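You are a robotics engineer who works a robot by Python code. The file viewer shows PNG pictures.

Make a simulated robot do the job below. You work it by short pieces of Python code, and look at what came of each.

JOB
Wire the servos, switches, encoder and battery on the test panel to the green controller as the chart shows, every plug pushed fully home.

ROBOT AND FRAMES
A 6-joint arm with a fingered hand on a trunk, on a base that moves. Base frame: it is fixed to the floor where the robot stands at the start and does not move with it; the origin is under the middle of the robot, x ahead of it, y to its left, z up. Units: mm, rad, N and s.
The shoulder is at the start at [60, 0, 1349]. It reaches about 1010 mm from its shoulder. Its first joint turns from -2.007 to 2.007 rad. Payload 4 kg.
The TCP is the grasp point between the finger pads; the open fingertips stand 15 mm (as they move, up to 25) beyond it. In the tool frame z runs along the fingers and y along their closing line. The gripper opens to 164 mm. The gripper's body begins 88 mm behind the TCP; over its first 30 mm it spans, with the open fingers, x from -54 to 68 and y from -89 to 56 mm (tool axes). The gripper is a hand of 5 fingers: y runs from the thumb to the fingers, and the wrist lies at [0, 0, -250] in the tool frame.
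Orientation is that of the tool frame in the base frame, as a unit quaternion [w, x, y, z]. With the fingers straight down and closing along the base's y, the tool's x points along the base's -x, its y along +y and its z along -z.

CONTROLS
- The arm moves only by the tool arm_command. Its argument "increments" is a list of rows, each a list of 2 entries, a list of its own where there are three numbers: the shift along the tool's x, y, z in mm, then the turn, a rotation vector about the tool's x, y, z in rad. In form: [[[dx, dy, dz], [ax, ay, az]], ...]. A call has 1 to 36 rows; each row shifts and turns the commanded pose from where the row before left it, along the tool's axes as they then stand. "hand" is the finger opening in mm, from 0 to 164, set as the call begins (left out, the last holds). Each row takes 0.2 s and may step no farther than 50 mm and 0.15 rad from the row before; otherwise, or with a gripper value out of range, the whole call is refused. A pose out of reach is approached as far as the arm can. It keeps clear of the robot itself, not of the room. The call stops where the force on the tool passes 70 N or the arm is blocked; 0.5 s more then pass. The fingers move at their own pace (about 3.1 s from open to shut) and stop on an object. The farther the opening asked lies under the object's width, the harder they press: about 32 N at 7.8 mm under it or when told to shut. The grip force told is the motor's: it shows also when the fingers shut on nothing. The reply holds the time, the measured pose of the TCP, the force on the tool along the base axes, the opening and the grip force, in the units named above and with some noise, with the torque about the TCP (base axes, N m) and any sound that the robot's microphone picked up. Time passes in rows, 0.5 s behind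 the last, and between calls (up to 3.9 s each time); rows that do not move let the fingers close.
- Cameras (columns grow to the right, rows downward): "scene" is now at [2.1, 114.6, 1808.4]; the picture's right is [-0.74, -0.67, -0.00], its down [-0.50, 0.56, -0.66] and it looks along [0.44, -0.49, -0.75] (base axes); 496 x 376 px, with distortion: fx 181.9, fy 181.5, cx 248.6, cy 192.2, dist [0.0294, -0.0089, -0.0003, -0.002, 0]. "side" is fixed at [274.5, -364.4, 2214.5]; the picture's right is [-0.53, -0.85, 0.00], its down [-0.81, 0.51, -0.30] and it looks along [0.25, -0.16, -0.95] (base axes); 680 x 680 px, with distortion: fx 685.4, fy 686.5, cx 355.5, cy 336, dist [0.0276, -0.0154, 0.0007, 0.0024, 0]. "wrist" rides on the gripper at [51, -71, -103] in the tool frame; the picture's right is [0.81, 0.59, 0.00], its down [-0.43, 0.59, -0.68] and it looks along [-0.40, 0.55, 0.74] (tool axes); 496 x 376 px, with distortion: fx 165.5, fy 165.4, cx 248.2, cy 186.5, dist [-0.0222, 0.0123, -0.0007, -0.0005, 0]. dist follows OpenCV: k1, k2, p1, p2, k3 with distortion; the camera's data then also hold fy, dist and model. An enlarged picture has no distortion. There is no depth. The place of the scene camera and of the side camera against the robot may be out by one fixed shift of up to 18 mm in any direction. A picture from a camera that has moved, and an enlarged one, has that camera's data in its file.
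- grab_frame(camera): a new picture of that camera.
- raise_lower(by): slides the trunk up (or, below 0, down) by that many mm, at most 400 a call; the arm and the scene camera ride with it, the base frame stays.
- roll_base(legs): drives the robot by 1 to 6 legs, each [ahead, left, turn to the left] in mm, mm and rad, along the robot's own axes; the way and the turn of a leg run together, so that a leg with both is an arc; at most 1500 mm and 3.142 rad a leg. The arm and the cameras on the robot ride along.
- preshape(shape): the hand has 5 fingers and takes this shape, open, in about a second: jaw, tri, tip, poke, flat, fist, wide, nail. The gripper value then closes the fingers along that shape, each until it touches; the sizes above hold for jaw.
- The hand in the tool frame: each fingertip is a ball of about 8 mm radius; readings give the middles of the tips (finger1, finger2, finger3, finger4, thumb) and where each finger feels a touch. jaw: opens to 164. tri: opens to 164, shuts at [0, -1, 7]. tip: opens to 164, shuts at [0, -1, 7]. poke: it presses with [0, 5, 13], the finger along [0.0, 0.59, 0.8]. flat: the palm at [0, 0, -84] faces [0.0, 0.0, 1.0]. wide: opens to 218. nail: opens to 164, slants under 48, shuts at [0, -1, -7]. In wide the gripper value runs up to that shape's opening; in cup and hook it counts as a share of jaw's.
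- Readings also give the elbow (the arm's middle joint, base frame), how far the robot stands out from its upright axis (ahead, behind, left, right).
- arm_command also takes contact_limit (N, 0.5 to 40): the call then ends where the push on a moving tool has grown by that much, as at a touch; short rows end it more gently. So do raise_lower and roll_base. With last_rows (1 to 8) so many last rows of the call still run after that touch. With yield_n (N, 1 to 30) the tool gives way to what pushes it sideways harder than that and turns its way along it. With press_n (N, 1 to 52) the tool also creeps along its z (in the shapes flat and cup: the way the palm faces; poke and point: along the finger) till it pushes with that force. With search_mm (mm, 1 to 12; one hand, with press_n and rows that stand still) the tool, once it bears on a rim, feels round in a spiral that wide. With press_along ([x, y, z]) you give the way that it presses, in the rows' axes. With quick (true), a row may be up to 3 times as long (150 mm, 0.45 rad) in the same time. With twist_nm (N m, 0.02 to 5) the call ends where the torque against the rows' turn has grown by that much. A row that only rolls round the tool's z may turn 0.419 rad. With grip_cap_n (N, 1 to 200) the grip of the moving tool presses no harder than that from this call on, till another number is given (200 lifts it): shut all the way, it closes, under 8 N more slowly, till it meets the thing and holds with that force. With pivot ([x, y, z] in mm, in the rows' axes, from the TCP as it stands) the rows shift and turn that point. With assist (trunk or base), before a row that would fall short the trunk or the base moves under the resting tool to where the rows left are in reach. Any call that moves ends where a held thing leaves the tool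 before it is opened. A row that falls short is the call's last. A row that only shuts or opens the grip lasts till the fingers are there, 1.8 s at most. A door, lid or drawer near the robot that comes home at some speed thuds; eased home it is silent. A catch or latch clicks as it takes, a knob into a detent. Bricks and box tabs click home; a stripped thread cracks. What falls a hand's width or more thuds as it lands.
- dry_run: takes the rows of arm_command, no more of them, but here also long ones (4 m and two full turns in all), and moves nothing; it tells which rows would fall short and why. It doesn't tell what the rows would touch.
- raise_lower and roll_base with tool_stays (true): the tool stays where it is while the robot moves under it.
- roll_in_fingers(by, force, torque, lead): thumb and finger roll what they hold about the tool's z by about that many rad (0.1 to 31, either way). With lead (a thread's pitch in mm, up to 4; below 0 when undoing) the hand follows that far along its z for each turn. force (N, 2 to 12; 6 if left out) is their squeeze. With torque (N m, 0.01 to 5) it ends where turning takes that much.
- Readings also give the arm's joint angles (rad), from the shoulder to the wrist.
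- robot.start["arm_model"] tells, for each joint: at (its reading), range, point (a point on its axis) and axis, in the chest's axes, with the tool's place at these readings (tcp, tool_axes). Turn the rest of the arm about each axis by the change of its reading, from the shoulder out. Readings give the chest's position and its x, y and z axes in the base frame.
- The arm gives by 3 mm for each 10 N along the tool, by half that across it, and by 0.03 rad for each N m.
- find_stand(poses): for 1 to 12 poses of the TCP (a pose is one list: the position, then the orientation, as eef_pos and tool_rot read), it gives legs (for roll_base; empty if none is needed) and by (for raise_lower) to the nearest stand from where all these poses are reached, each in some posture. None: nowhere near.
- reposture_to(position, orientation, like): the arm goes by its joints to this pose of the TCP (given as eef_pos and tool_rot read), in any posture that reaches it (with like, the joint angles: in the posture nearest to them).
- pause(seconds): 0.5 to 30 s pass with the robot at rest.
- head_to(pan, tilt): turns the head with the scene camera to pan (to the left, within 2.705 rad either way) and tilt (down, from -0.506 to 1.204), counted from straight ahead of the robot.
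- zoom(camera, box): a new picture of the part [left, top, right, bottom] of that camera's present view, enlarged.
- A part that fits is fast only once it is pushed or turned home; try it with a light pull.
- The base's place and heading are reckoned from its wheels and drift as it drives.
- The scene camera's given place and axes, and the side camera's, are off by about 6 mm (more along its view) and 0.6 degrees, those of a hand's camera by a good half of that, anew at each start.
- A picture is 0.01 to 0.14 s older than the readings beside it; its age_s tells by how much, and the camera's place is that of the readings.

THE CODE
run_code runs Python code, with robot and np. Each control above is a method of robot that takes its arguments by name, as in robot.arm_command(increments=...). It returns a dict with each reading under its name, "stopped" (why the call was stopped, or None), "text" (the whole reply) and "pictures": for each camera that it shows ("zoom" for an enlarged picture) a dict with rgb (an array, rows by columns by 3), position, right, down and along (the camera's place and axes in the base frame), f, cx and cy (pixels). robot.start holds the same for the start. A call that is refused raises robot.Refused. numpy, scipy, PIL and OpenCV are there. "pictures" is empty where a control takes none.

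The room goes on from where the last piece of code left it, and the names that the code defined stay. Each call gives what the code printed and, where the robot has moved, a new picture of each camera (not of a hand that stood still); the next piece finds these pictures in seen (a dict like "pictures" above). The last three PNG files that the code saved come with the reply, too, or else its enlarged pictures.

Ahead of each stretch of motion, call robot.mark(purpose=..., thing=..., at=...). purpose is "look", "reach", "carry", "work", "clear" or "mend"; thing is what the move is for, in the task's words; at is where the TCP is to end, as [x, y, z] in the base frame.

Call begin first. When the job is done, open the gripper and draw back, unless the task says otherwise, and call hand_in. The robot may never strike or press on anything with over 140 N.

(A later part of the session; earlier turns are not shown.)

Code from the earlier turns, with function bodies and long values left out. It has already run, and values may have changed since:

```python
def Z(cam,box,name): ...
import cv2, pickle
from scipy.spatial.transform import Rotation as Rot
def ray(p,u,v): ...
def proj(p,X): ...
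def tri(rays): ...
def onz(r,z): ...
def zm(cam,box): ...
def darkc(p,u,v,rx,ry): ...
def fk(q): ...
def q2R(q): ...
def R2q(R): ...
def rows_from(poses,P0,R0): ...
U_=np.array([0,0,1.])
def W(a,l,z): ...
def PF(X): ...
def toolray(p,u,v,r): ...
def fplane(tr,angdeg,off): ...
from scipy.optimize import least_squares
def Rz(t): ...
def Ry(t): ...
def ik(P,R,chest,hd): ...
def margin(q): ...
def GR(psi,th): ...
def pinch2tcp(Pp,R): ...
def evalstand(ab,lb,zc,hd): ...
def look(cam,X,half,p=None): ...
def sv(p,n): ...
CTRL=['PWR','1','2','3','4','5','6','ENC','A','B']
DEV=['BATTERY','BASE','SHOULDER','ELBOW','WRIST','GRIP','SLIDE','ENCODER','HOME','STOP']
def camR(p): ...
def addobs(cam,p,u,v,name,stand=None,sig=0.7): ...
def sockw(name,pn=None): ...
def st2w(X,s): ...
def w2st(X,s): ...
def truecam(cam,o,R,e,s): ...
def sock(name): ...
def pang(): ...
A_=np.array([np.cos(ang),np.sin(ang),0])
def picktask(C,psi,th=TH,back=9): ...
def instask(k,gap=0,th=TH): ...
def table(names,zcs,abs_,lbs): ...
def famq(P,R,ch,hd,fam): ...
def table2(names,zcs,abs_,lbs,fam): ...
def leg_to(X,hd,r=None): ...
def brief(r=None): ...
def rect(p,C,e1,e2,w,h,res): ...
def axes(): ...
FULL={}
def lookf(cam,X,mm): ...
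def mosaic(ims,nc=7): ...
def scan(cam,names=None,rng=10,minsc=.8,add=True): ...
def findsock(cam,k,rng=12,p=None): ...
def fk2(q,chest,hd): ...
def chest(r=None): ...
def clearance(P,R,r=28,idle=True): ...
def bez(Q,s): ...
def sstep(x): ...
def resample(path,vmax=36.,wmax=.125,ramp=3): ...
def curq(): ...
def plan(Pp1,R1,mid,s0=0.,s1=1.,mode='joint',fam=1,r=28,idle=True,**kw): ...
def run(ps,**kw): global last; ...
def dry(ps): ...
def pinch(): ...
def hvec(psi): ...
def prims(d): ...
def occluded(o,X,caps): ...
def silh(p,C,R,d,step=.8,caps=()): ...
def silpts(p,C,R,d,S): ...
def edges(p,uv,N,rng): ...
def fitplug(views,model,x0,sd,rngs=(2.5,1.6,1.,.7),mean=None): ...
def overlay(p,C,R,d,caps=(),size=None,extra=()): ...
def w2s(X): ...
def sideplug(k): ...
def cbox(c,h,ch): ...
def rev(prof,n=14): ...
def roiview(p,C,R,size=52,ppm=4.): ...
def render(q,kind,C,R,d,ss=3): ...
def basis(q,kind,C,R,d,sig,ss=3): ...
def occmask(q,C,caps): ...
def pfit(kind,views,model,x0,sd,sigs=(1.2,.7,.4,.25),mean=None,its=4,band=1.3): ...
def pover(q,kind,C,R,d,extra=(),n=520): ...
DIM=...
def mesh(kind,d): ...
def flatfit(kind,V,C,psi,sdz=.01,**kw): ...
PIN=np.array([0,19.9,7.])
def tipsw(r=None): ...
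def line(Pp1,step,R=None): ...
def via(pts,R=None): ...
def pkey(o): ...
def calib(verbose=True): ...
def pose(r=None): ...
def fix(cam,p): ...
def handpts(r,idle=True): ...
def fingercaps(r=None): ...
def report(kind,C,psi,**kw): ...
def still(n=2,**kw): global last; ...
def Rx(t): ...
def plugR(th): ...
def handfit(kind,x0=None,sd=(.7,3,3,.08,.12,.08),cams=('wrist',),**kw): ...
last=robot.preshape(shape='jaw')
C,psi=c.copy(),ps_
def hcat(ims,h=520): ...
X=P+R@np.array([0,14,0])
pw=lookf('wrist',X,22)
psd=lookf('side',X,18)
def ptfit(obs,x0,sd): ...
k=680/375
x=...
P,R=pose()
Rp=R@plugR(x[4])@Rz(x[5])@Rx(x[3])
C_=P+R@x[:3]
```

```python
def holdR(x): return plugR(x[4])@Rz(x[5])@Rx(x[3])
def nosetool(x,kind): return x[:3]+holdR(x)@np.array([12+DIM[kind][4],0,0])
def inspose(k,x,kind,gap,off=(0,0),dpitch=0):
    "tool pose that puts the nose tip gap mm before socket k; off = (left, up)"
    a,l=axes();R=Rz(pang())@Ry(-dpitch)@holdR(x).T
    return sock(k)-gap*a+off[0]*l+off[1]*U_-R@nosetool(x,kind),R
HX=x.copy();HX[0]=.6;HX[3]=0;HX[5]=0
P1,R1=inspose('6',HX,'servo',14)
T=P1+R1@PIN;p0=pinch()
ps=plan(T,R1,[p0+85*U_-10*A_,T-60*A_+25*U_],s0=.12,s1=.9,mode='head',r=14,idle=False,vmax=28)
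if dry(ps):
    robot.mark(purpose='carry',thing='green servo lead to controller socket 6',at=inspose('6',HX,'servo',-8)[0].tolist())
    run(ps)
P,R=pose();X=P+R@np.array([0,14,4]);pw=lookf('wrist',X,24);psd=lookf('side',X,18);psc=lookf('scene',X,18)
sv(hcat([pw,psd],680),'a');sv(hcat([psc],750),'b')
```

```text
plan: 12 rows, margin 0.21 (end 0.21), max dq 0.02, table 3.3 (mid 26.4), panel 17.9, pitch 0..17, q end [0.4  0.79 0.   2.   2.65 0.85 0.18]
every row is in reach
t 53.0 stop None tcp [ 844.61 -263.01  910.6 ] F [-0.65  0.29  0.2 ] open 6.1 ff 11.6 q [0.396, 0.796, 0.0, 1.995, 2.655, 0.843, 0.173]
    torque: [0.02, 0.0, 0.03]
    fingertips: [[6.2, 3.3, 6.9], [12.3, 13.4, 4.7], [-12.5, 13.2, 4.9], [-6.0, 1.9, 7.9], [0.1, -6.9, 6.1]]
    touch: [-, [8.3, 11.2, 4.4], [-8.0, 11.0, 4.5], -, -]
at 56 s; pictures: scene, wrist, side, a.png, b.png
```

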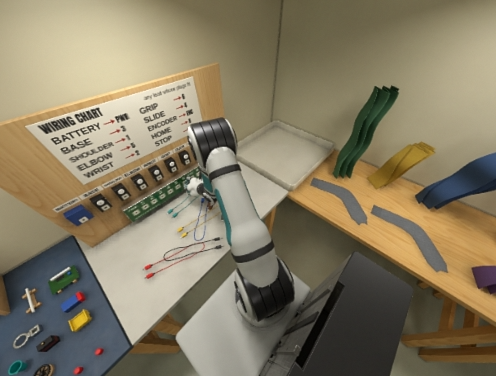

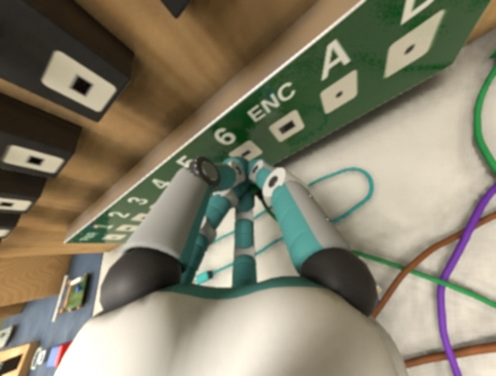

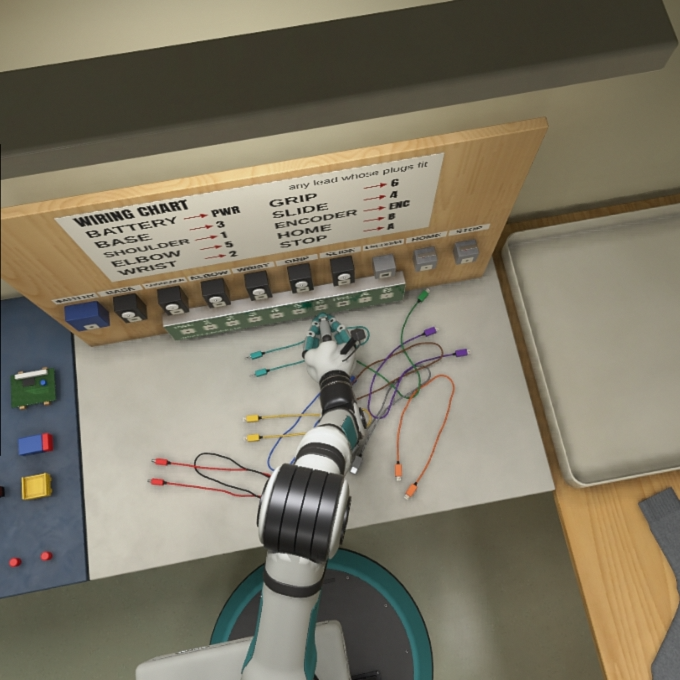

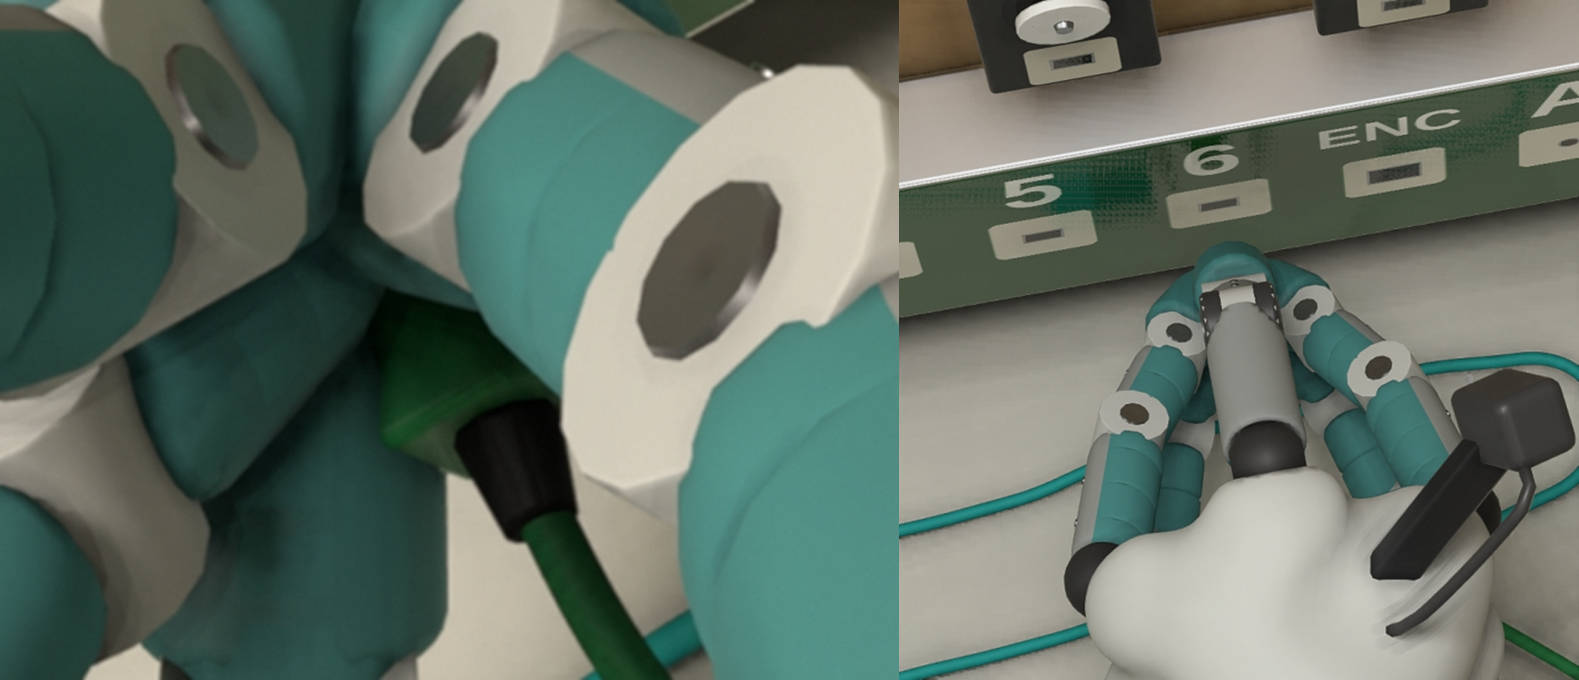

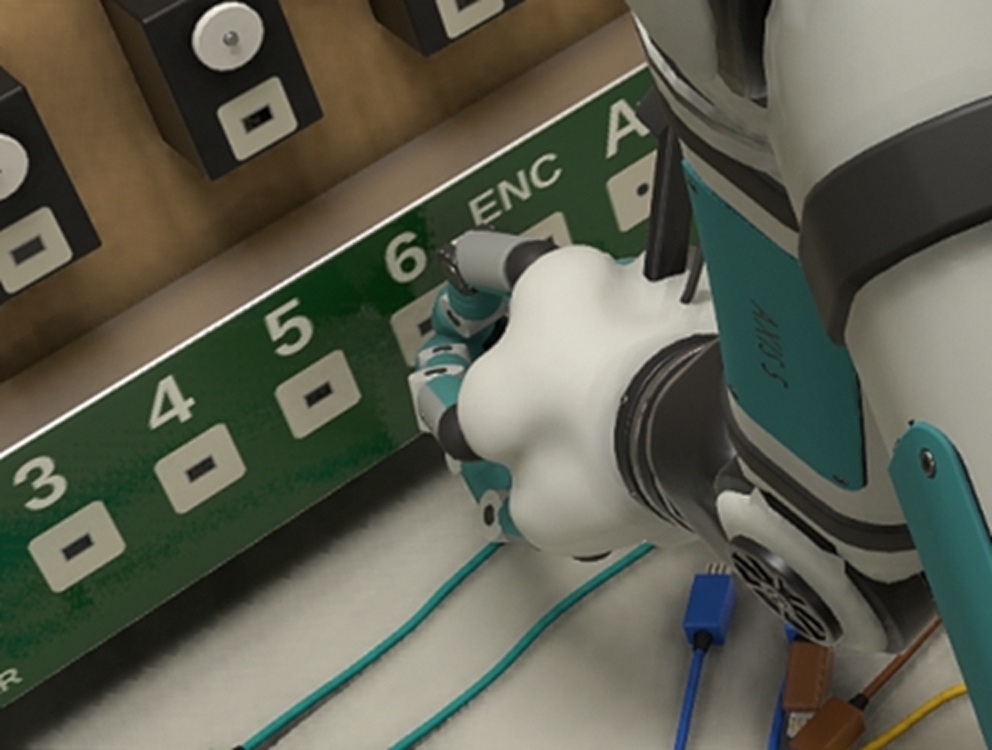

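```python
def socketsfree(k,caps):
    p=fix('wrist',FULL[('wrist',last['clock'])]);a,l=axes()
    X=np.array([sock(k)+i*8*l+j*6*U_ for i in(-1,0,1) for j in(-1,0,1)])
    uv=proj(p,X)
    if ((X-p['position'])@p['along']).min()<15 or uv.min()<1 or uv[:,0].max()>494 or uv[:,1].max()>374: return False
    if uv[:,1].max()>283 and 60<uv[:,0].mean()<400: return False
    return not occluded(p['position'],X,caps).any()
USED=set()
def locate(rng=5,add=True,show=None,minsc=.86):
    "tool pose measured against the sockets that the wrist camera sees"
    key=('wrist',last['clock'])
    if key not in FULL: FULL[key]=robot.grab_frame(camera='wrist')['pictures']['wrist']
    caps=fingercaps();P,R=pose()
    names=[k for k in CTRL+DEV if k not in USED and np.linalg.norm(sock(k)-P)<420 and socketsfree(k,caps)]
    fs=[f for f in (findsock('wrist',k,rng) for k in names) if f and f['sc']>minsc]
    if show: sv(mosaic([f['th'] for f in fs]),show)
    if not fs: print('no sockets seen');return P,R
    if add:
        for f in fs: addobs('wrist',f['p']['raw'],*f['uv'],f['k'],sig=.5)
    D=[(sock(f['k']),*ray(f['p'],*f['uv'])) for f in fs]
    def res(x):
        dR=Rot.from_rotvec(x[3:]).as_matrix();o=[]
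        for X,c,d in D:
            v=X-(P+x[:3]+dR@(c-P));n=np.linalg.norm(v);o.append((v/n-dR@d)/np.hypot(.0006,.08/n))
        return np.concatenate(o+[x[:3]/1.,x[3:]/.002])
    s=least_squares(res,np.zeros(6),loss='soft_l1',x_scale=[1,1,1,.002,.002,.002]);sd=np.sqrt(np.diag(np.linalg.inv(s.jac.T@s.jac)))
    print('located by',[f['k'] for f in fs],'shift',PF(s.x[:3]),'turn mrad',s.x[3:]*1e3,'sd',sd[:3],'chi',round(float(np.sqrt(np.mean(s.fun[:-6]**2))),2))
    return P+s.x[:3],Rot.from_rotvec(s.x[3:]).as_matrix()@R
Pl,Rl=locate(show='a');calib();Pl,Rl=locate(add=False)
pw=fix('wrist',pw['raw'])
x=ptfit([(pw,(-11.7,6.2,5.2),np.array([384,441])/k,.3),(pw,(-18.6,0,0),np.array([546,526])/k,.3),(pw,(-11.7,6.2,-5.2),np.array([468,479])/k,.3),(pw,(-11.7,-4,5.2),np.array([541,364])/k,.5)],[0,13.6,10,0,1.165,0],[.4,3,3,.05,.1,.03])
print('nose from socket',PF(Pl+Rl@nosetool(x,'servo')-sock('6')),PF(Pl+Rl@nosetool(HX,'servo')-sock('6')))
```

```text
located by ['ENC', 'A', 'B', 'WRIST', 'GRIP'] shift [-0.82 -0.39  0.07] turn mrad [-0.74 -0.7   1.02] sd [0.13 0.1  0.12] chi 0.18
panel [ 757.6151 -496.9011  895.9773   -0.3669   46.       80.0027  114.9917   -0.0082    0.0144]
wrist [ 2.7758  0.1361 -3.3158  0.002  -0.0018 -0.0011]
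side [  6.375  -15.324   -7.7194   0.0029  -0.0088  -0.0077]
scene [ 3.3071 -9.3602 -5.4613 -0.0078 -0.003   0.0029]
sd panel [1.155  1.2245 1.5228 0.0024] wrist [1.3919 1.1311 1.5147 0.0024 0.0012 0.0019]
st {0: array([0., 0., 0.]), 1: array([4.8147, 0.908 , 0.0029])}
  pe 8 [ 0.0306  0.1624  0.0751 -0.001   0.0005 -0.0009] 0.74
  pe 4 [-0.0157 -0.1895  0.0222  0.0006 -0.0004  0.0002] 0.2
  pe 4 [ 0.1941 -0.0826  0.1094  0.0003  0.0007  0.0005] 0.08
  pe 9 [-0.2728 -0.206  -0.04    0.0002 -0.0009  0.0002] 0.11
  pe 10 [-0.0427  0.1149  0.0329  0.0002 -0.0001  0.0005] 0.23
  pe 5 [ 0.308   0.2113 -0.329  -0.0001 -0.     -0.0008] 0.07
side 22 rms 0.12 max 0.43
scene 81 rms 0.17 max 0.71
located by ['ENC', 'A', 'B', 'WRIST', 'GRIP'] shift [-0.44 -0.26  0.06] turn mrad [-0.3  -0.43  0.6 ] sd [0.12 0.1  0.12] chi 0.16
[ 0.35 15.47 12.3 ] [ 2.26 65.3   0.48] [ 1.16  0.41 -0.58 -1.28 -0.24  0.45 -1.47  1.21  0.88  0.62  0.77  0.79 -0.25  0.28]
nose from socket [-11.67   0.27  -3.95] [-12.95  -0.14  -1.88]
at 63 s; pictures: a.png
```

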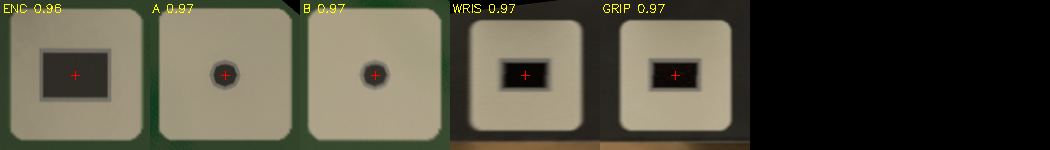

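```python
HX=np.array([.35,15.3,12.1,0,np.radians(65.5),0])
def nosepath(k,x,kind,gaps,PR,off=(0,0),dpitch=0):
    "poses in the frame of the present readings, corrected by the located pose PR"
    P,R=pose();dR=R@PR[1].T;out=[]
    for g in gaps:
        Pi,Ri=inspose(k,x,kind,g,off,dpitch);out.append((P+dR@(Pi-PR[0]),dR@Ri))
    return out
def noseat(k,x,kind,PR): 
    a,l=axes();d=PR[0]+PR[1]@nosetool(x,kind)-sock(k);h=PR[1]@holdR(x)[:,0]
    print('nose in, left, up',np.array([d@a,d@l,d[2]]),'yaw, pitch',np.degrees([np.arcsin(h@l),np.arcsin(h[2])]));return np.array([d@a,d@l,d[2]])
robot.mark(purpose='work',thing='green servo lead into controller socket 6',at=inspose('6',HX,'servo',-8)[0].tolist())
run(nosepath('6',HX,'servo',[8,5,3],(Pl,Rl)))
PR=locate();noseat('6',HX,'servo',PR)
```

```text
t 64.0 stop None tcp [ 853.32 -263.01  914.77] F [ 0.01 -0.32 -1.  ] open 6.1 ff 12.3 q [0.389, 0.785, 0.0, 1.97, 2.642, 0.789, 0.199]
    torque: [0.02, 0.0, 0.03]
    fingertips: [[6.2, 3.3, 6.9], [12.3, 13.4, 4.7], [-12.5, 13.2, 4.9], [-6.0, 1.9, 7.9], [0.1, -6.9, 6.1]]
    touch: [-, [8.3, 11.6, 4.6], [-8.1, 10.6, 5.2], -, -]
located by ['A', 'B', 'WRIST', 'GRIP'] shift [-0.29 -0.59  0.26] turn mrad [-1.16 -0.13  0.03] sd [0.13 0.11 0.11] chi 0.18
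nose in, left, up [-3.37 -0.2  -0.01] yaw, pitch [ 0.06 -0.28]
at 67 s; pictures: scene, wrist, side, 358_zoom.png, 359_zoom.png, 360_zoom.png
```

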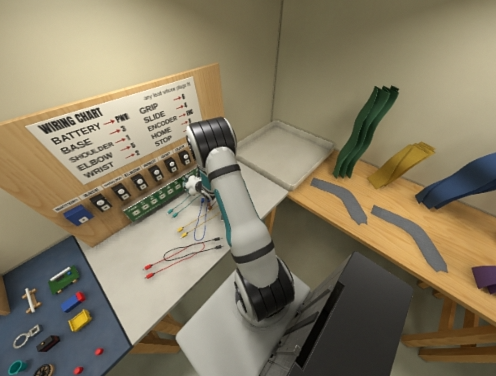

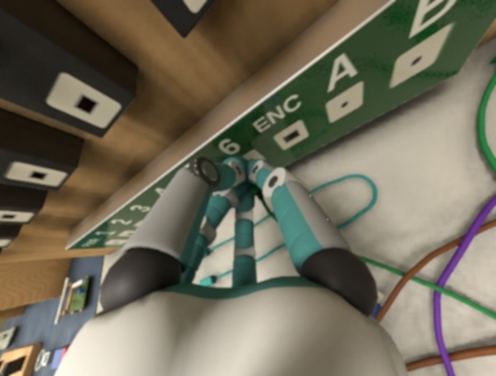

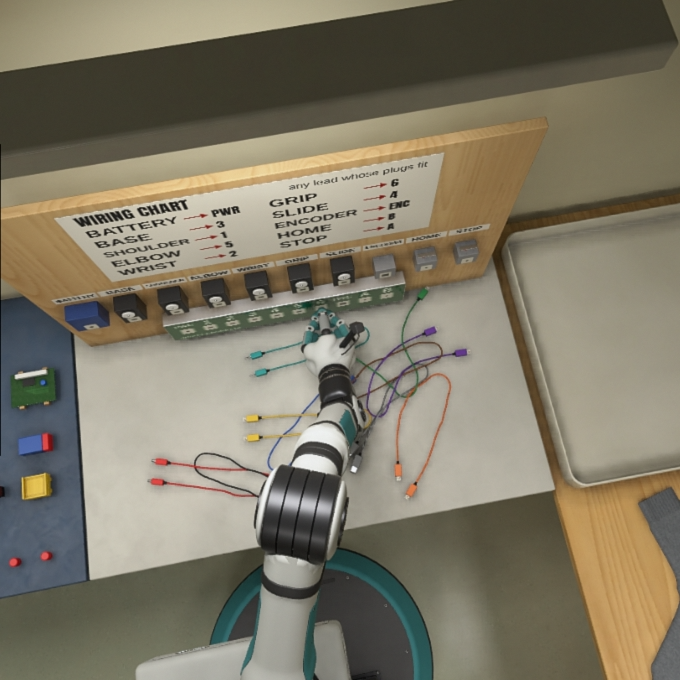

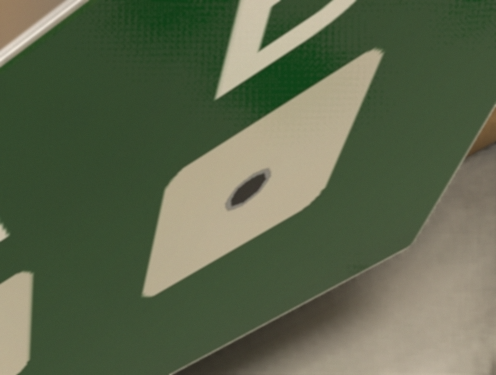

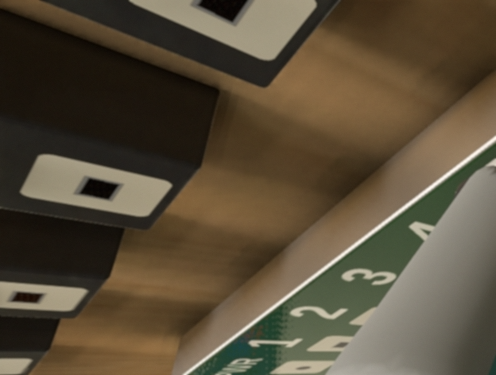

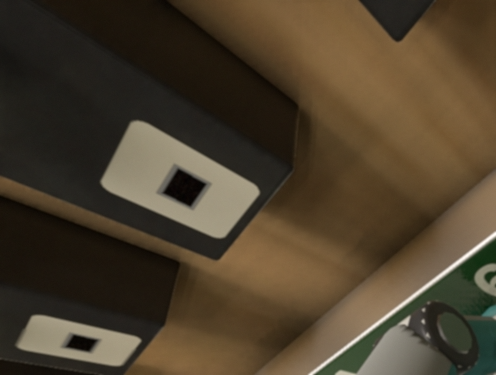

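```python
def rear(): 
    P,R=pose();return lookf('wrist',P+R@np.array([0,14,4]),24)
run(nosepath('6',HX,'servo',[2,1,0,-1,-2,-3,-4,-5,-6,-7,-8],PR),contact_limit=3)
PR=locate();noseat('6',HX,'servo',PR)
sv(hcat([rear(),lookf('side',sock('6'),18)],500),'a')
```

```text
t 70.8 stop stopped in row 7: the force on the tool changed by as much as was asked; the commanded pose now lies on the row's line, as far along as the tool got tcp [ 857.53 -263.45  915.23] F [-0.56 -0.22 -0.6 ] open 6.2 ff 11.5 q [0.386, 0.792, 0.0, 1.958, 2.641, 0.791, 0.208]
    torque: [-0.02, 0.02, 0.01]
    fingertips: [[6.2, 3.3, 6.9], [12.3, 13.4, 4.7], [-12.5, 13.2, 4.9], [-6.0, 1.9, 7.9], [0.1, -6.9, 6.1]]
    touch: [-, [8.3, 12.1, 5.3], [-8.4, 10.7, 5.6], -, -]
    stopped in row 7: the force on the tool changed by as much as was asked; the commanded pose now lies on the row's line, as far along as the tool got
located by ['A', 'B', 'WRIST', 'GRIP'] shift [-0.48  0.1  -0.21] turn mrad [ 0.14 -0.1  -0.69] sd [0.13 0.11 0.1 ] chi 0.17
nose in, left, up [0.76 0.19 0.12] yaw, pitch [0.07 0.04]
at 75 s; pictures: scene, wrist, side, a.png
```

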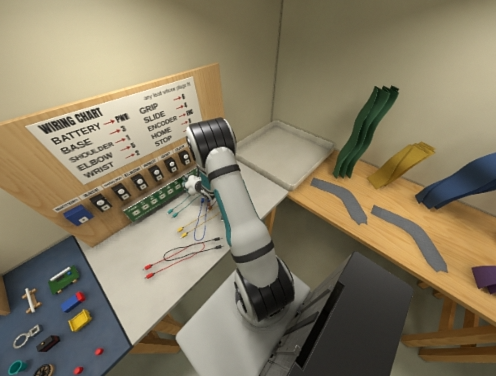

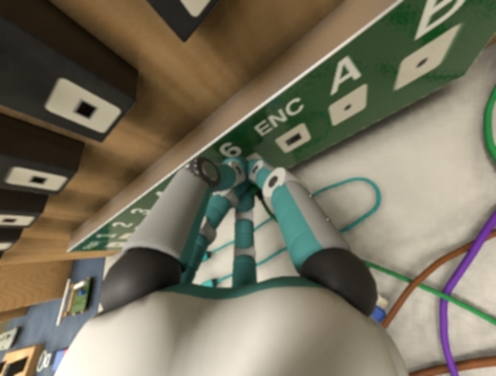

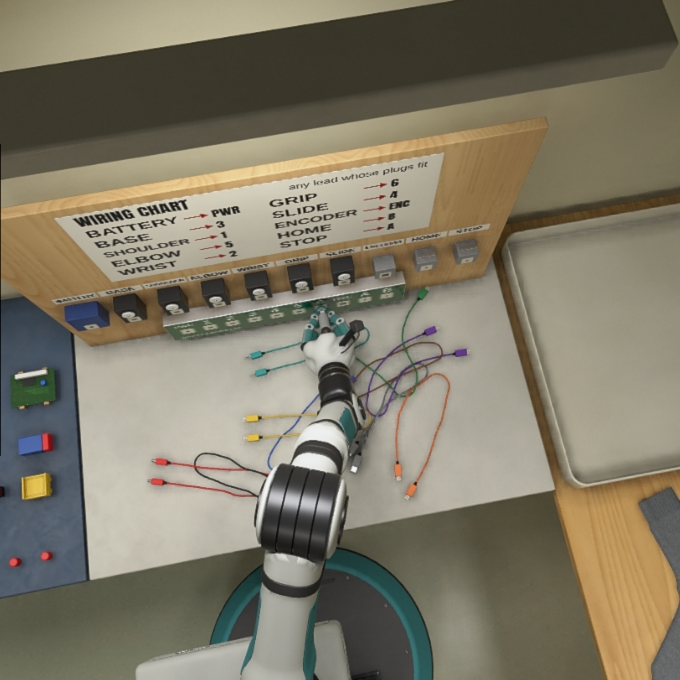

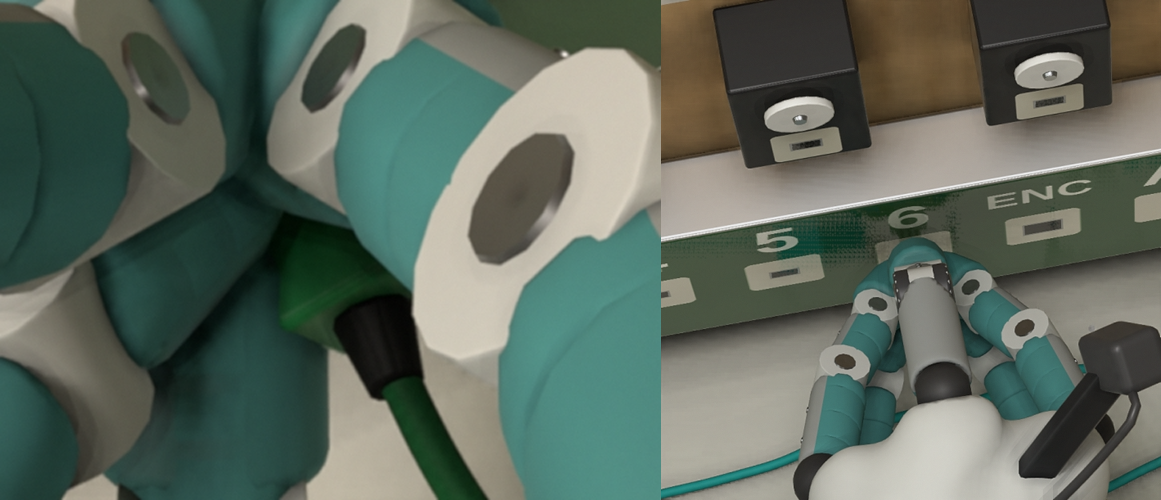

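```python
def adir(): return [float(v) for v in pose()[1].T@axes()[0]]
still(2,press_n=10,search_mm=3,press_along=adir())
PR=locate();noseat('6',HX,'servo',PR)
sv(hcat([rear(),lookf('side',sock('6'),18)],500),'a')
```

```text
t 80.9 stop stopped in row 2: it sank and bears again, or is held from two sides; the commanded pose is now the measured one tcp [ 864.01 -264.83  915.07] F [-3.89  0.65  1.9 ] open 6.6 ff 11.8 q [0.384, 0.782, 0.0, 1.925, 2.594, 0.707, 0.262]
    mean force: [-4.44, 2.14, 0.69]
    torque: [0.02, 0.05, 0.04]
    fingertips: [[6.2, 3.3, 6.9], [11.7, 12.7, 3.5], [-12.2, 12.8, 3.8], [-5.5, 3.5, 7.7], [0.1, -6.9, 6.1]]
    touch: [-, [8.1, 10.6, 3.9], [-8.4, 9.5, 4.5], -, -]
    the tool went since the first touch: [5.0, -3.7, 0.6]
    stopped in row 2: it sank and bears again, or is held from two sides; the commanded pose is now the measured one
located by ['A', 'B', 'WRIST', 'GRIP'] shift [-0.16 -0.25  0.22] turn mrad [-0.41 -0.14 -0.12] sd [0.12 0.11 0.09] chi 0.11
nose in, left, up [ 6.65 -1.27 -0.75] yaw, pitch [ 0.37 -2.66]
at 85 s; pictures: scene, wrist, side, a.png
```

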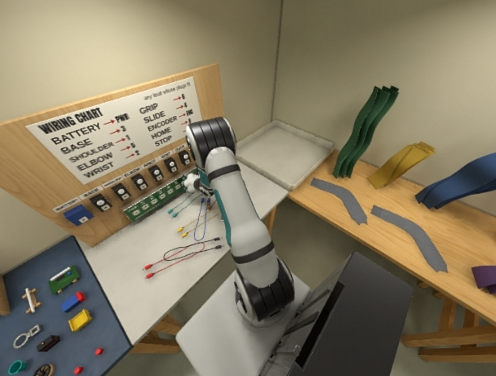

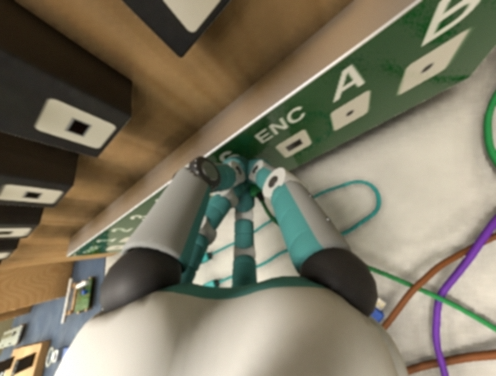

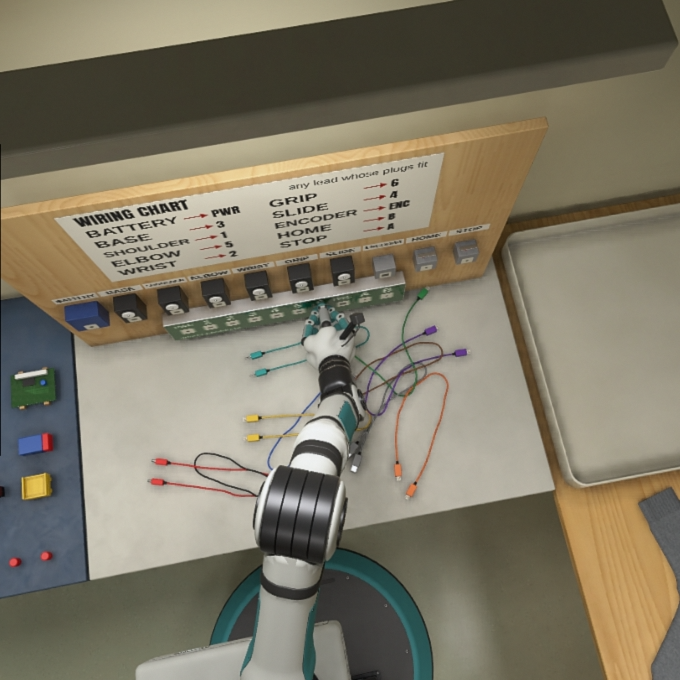

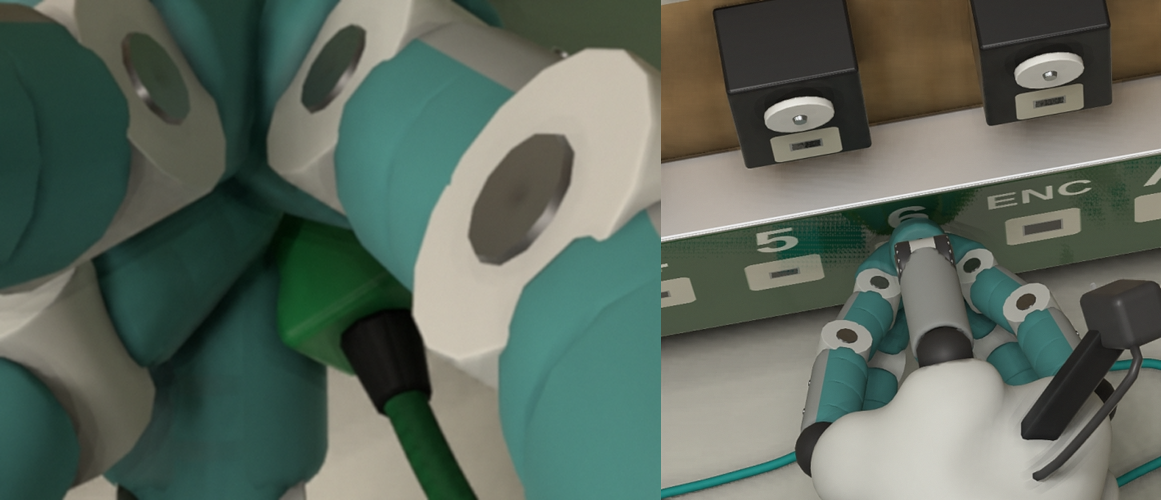

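```python
run(nosepath('6',HX,'servo',[-7.5,-8.5,-9.5,-10.5,-11.5,-12.5,-13.5,-14.5],PR,off=(-.6,0)),contact_limit=12)
PR=locate();noseat('6',HX,'servo',PR)
sv(hcat([rear(),lookf('side',sock('6'),18)],500),'a')
```

```text
t 88.8 stop None tcp [ 865.88 -263.87  915.2 ] F [-12.76   1.42   2.7 ] open 6.4 ff 12.4 q [0.38, 0.808, 0.0, 1.922, 2.635, 0.771, 0.215]
    torque: [-0.01, 0.05, 0.02]
    fingertips: [[6.2, 3.3, 6.9], [11.7, 12.7, 3.5], [-12.2, 12.8, 3.8], [-4.8, 3.1, 8.4], [0.1, -6.4, 5.1]]
    touch: [-, [7.7, 9.6, 4.2], [-7.7, 9.9, 4.7], -, -]
located by ['A', 'B', 'WRIST', 'GRIP'] shift [ 0.29 -0.48  0.06] turn mrad [-1.03 -0.17  0.19] sd [0.12 0.11 0.09] chi 0.17
nose in, left, up [ 9.87 -0.77  0.35] yaw, pitch [0.33 0.02]
at 89 s; pictures: scene, wrist, side, a.png
```

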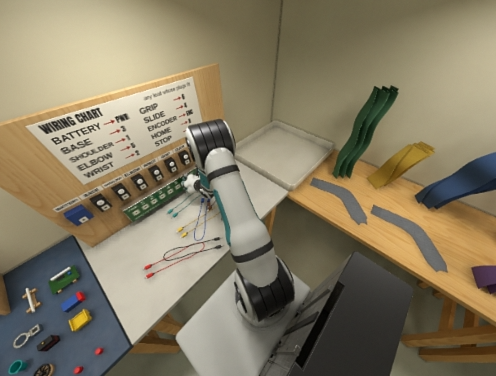

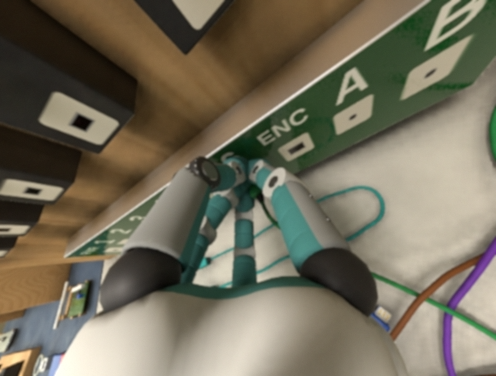

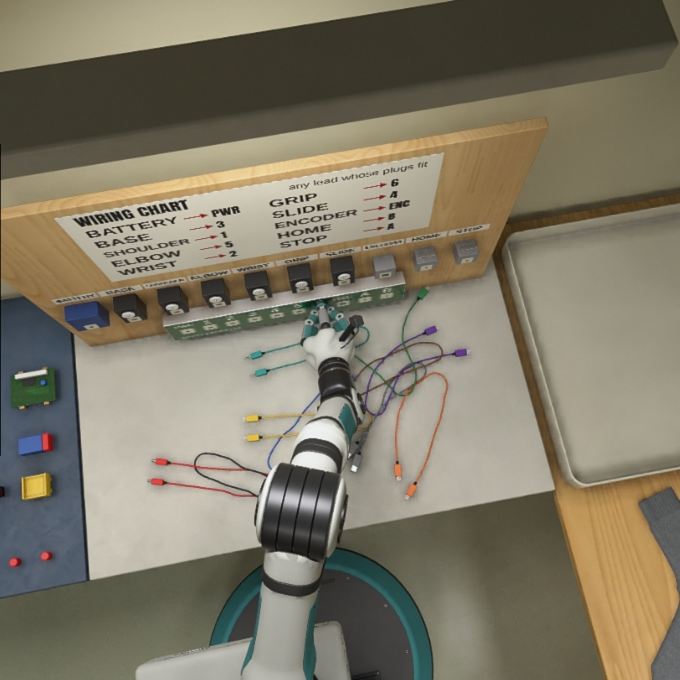

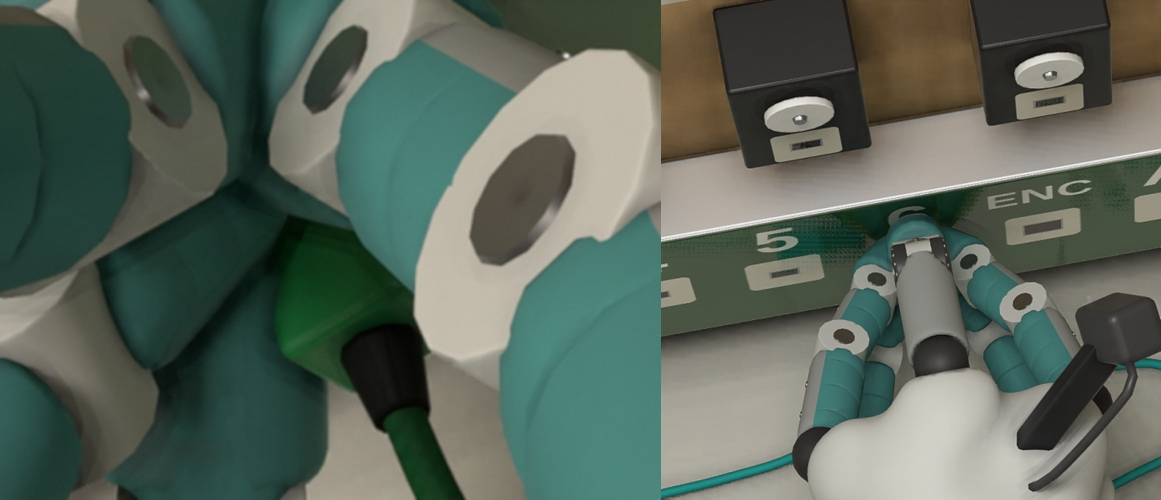

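```python
def relocate(p,PR):
    "wrist picture moved to the located pose"
    P,R=pose();dR=PR[1]@R.T;q=dict(p);q.update(position=PR[0]+dR@(p['position']-P),right=dR@p['right'],down=dR@p['down'],along=dR@p['along']);return q
pr=relocate(rear(),PR);sv(hcat([pr],1125),'a')
a,l=axes();k=500/375
for X,uv in (((6.2,5.2),(279,350)),((0,0),(408,419))):
    o,d=ray(pr,*(np.array(uv)/k));S=sock('6')+X[0]*l+X[1]*U_
    Y,e=tri([(o,d),(S,a)]);print((Y-S)@a,e,(Y-S)@l,(Y-S)[2])
```

```text
-23.441899180158693 [0.07147452750153255, 0.07147452750155865] 0.06382837368237085 0.03216437151002083
-31.7516219795796 [0.4178925703236376, 0.4178925703236933] -0.3843998510184291 -0.16392362510862313
at 89 s; pictures: a.png
```

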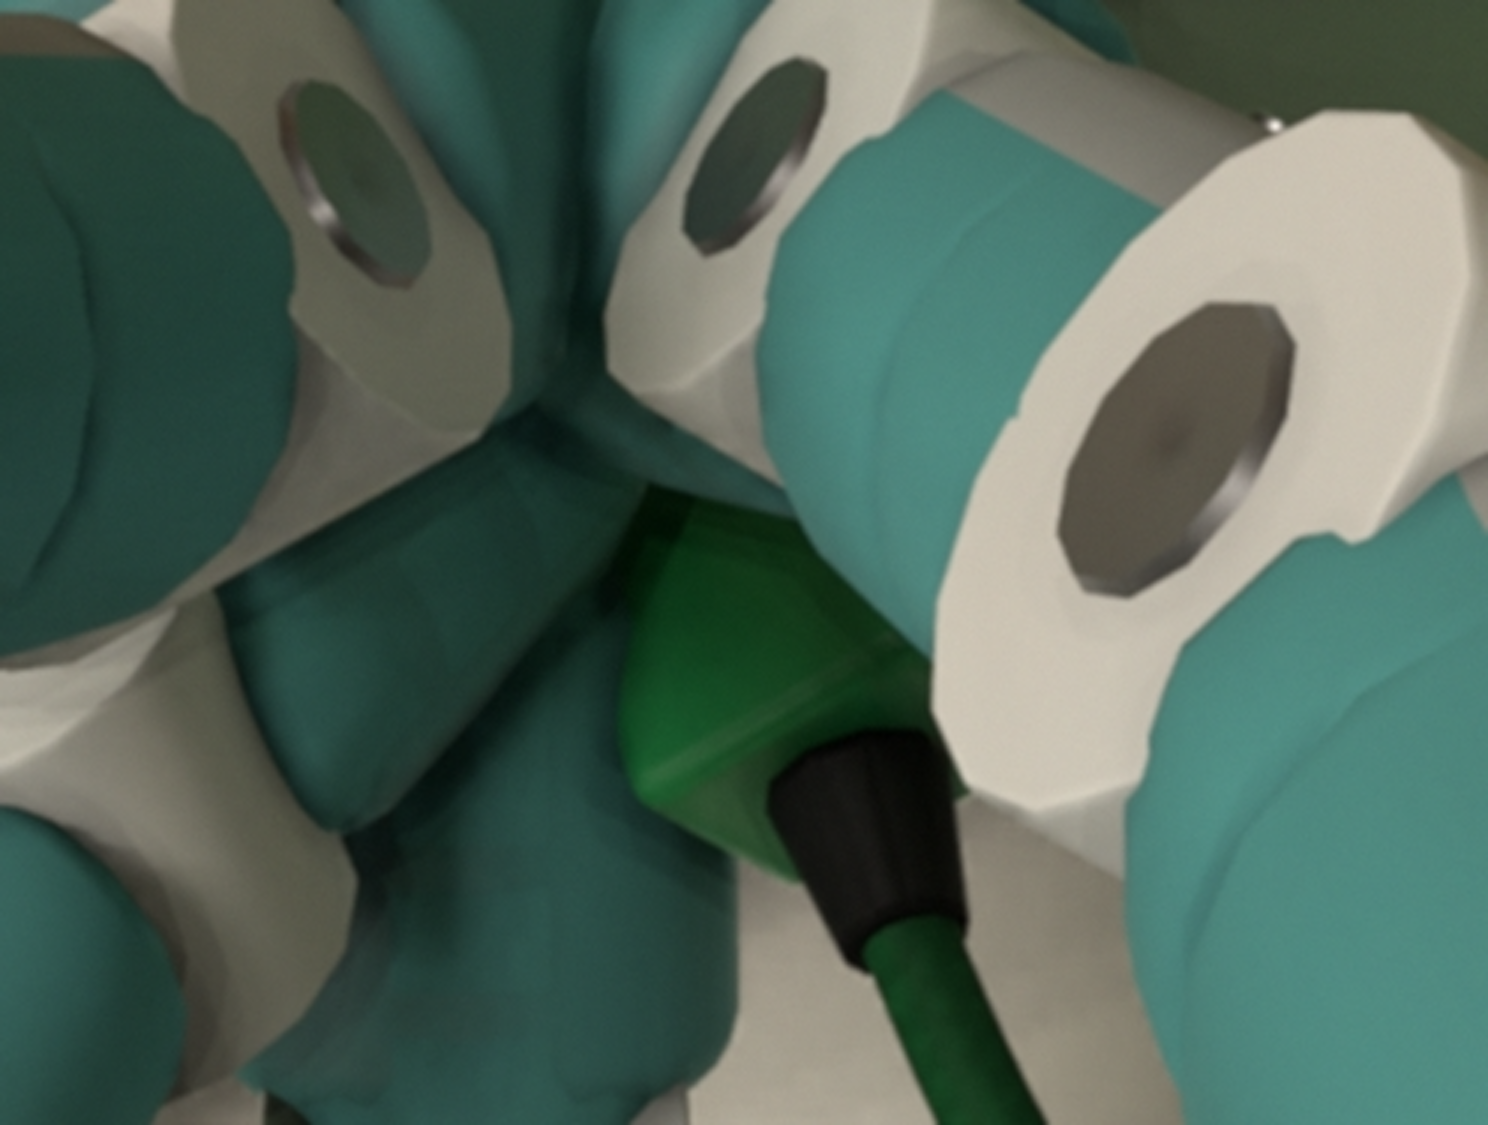

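```python
def rel(steps,**kw):
    "steps: shifts in (into panel, left, up)"
    global last
    a,l=axes();R=pose()[1]
    last=robot.arm_command(increments=[[[float(v) for v in R.T@(s[0]*a+s[1]*l+s[2]*U_)],[0,0,0]] for s in steps],**kw);brief();return last
rel([(-2.5,0,0),(-2.5,0,0),(-1,0,0),(-.7,0,0),(0,0,0),(0,0,0)])
PR=locate();noseat('6',HX,'servo',PR)
pr=relocate(rear(),PR);sv(hcat([pr],750),'a')
```

```text
t 90.4 stop stopped in row 5: the held thing left the tool; the commanded pose is now the measured one tcp [ 865.35 -263.77  915.48] F [-1.49  0.82 -0.3 ] open 6.3 ff 11.8 q [0.384, 0.805, 0.0, 1.93, 2.635, 0.78, 0.209]
    torque: [0.01, -0.01, 0.02]
    fingertips: [[6.2, 3.3, 6.9], [13.7, 14.0, 3.8], [-12.2, 12.8, 3.8], [-4.8, 3.1, 8.4], [0.2, -7.0, 4.8]]
    touch: [-, [7.9, 9.6, 4.2], [-8.2, 10.4, 5.0], -, -]
    stopped in row 5: the held thing left the tool; the commanded pose is now the measured one
located by ['A', 'B', 'WRIST', 'GRIP'] shift [-0.05 -0.6  -0.45] turn mrad [ 0.45 -0.04 -0.78] sd [0.12 0.11 0.09] chi 0.16
nose in, left, up [ 9.08 -0.8   0.2 ] yaw, pitch [0.34 0.21]
at 94 s; pictures: scene, wrist, side, a.png
```

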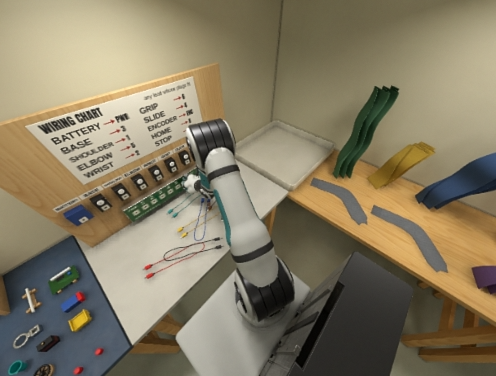

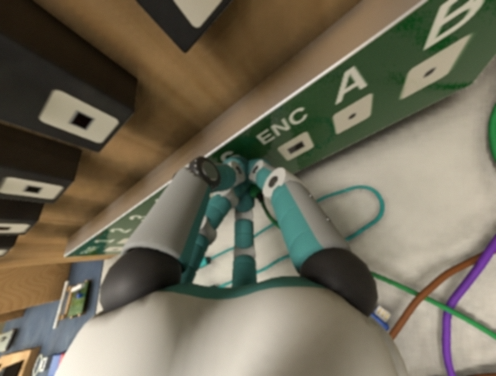

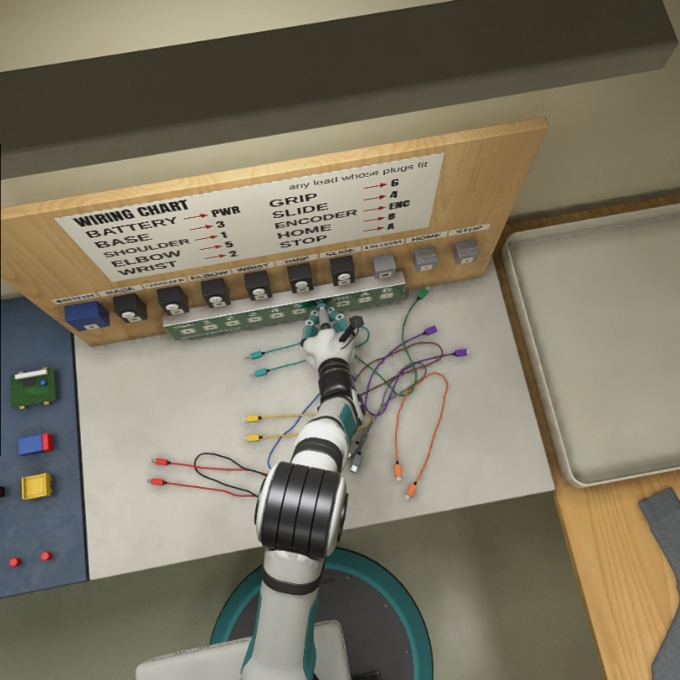

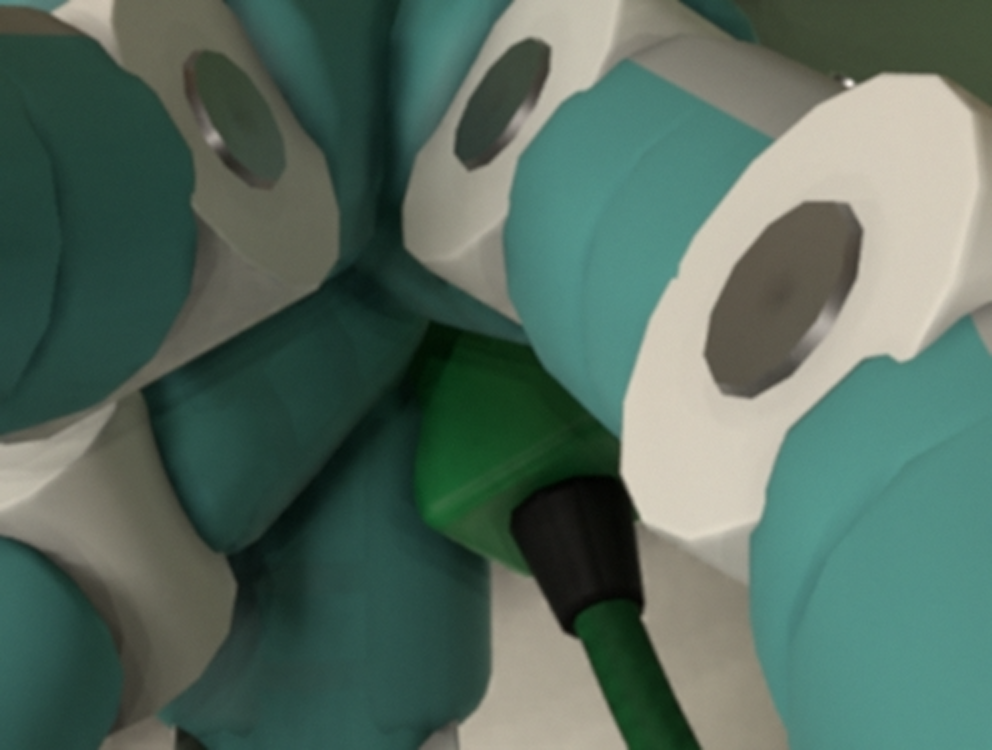

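```python
rel([(-1,0,0),(-1,0,0),(-.6,0,0),(0,0,0),(0,0,0)])
PR=locate();noseat('6',HX,'servo',PR)
pr=relocate(rear(),PR);sv(hcat([pr],750),'a')
```

```text
t 96.8 stop None tcp [ 864.21 -263.95  914.88] F [ 4.26  0.35 -2.  ] open 6.5 ff 12.3 q [0.386, 0.803, 0.0, 1.937, 2.637, 0.787, 0.208]
    mean force: [3.73, -1.43, -1.49]
    torque: [-0.05, -0.06, -0.04]
    fingertips: [[6.2, 3.3, 6.9], [12.8, 13.1, 5.4], [-11.8, 13.2, 4.2], [-4.8, 3.1, 8.4], [0.2, -7.0, 4.8]]
    touch: [-, [9.3, 10.0, 3.3], [-7.9, 10.3, 4.3], -, -]
located by ['A', 'B', 'WRIST', 'GRIP'] shift [-0.15 -0.34  0.17] turn mrad [-0.13 -0.37 -0.12] sd [0.12 0.11 0.1 ] chi 0.21
nose in, left, up [ 7.87 -0.72  0.26] yaw, pitch [0.38 0.31]
at 100 s; pictures: scene, wrist, side, a.png
```

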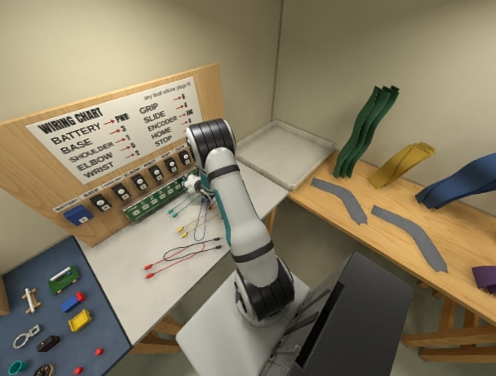

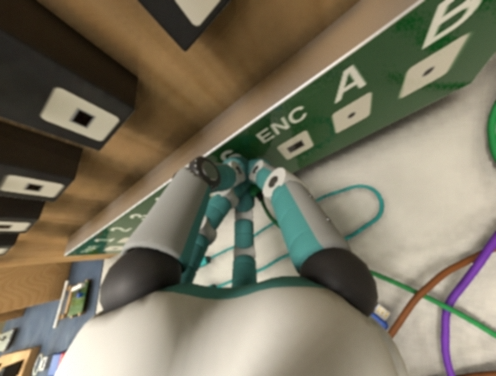

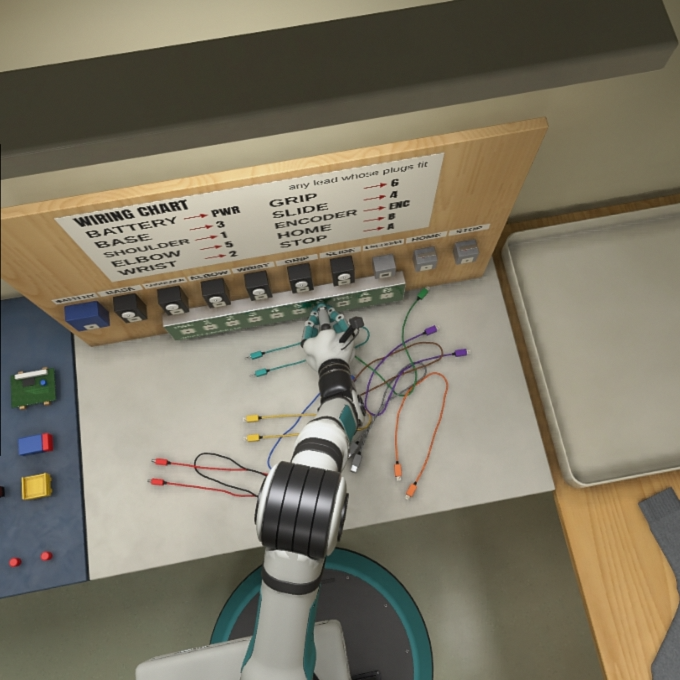

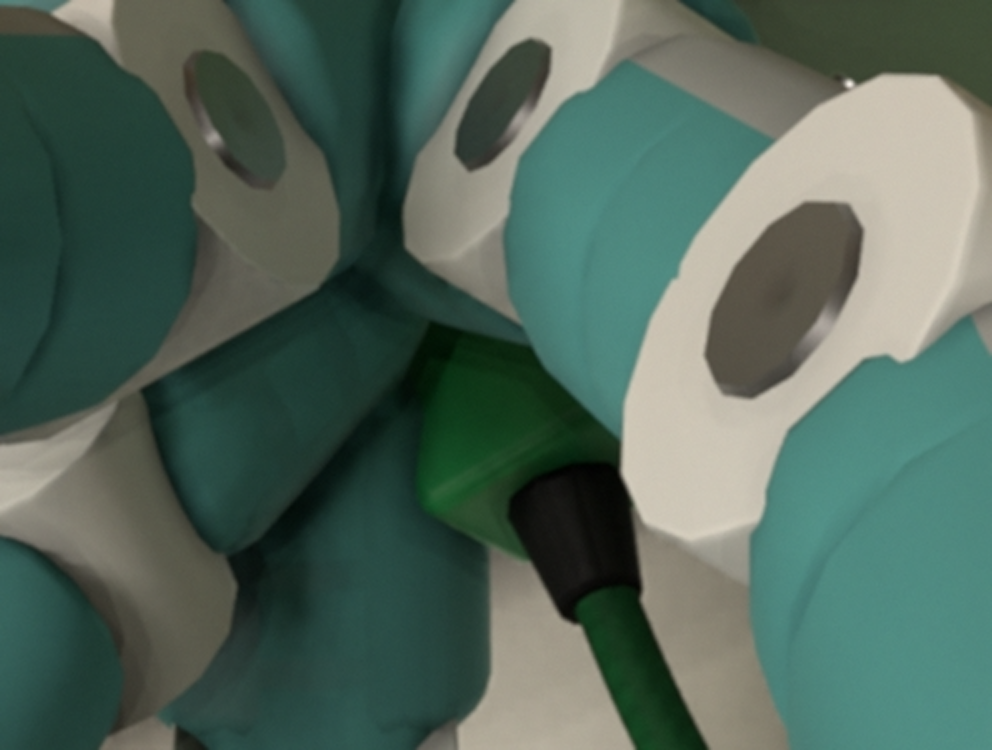

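```python
robot.mark(purpose='clear',thing='green servo lead in socket 6',at=(pose()[0]-70*A_).tolist())
rel([(1,0,0),(0,0,0)],hand=13)
sv(hcat([rear()],750),'a')
```

```text
t 103.0 stop None tcp [ 862.37 -264.34  915.61] F [-4.44 -0.42  0.7 ] open 12.6 ff 0.1 q [0.386, 0.801, 0.0, 1.939, 2.635, 0.782, 0.208]
    torque: [0.0, 0.02, -0.02]
    fingertips: [[12.9, -4.1, 7.1], [12.1, 11.5, 8.1], [-12.0, 12.2, 8.2], [-14.1, -3.8, 6.9], [0.7, -14.4, 7.0]]
    touch: [-, [7.6, 12.2, 7.9], [-6.6, 12.6, 8.2], -, [4.9, -14.9, 15.1]]
at 104 s; pictures: scene, wrist, side, a.png
```

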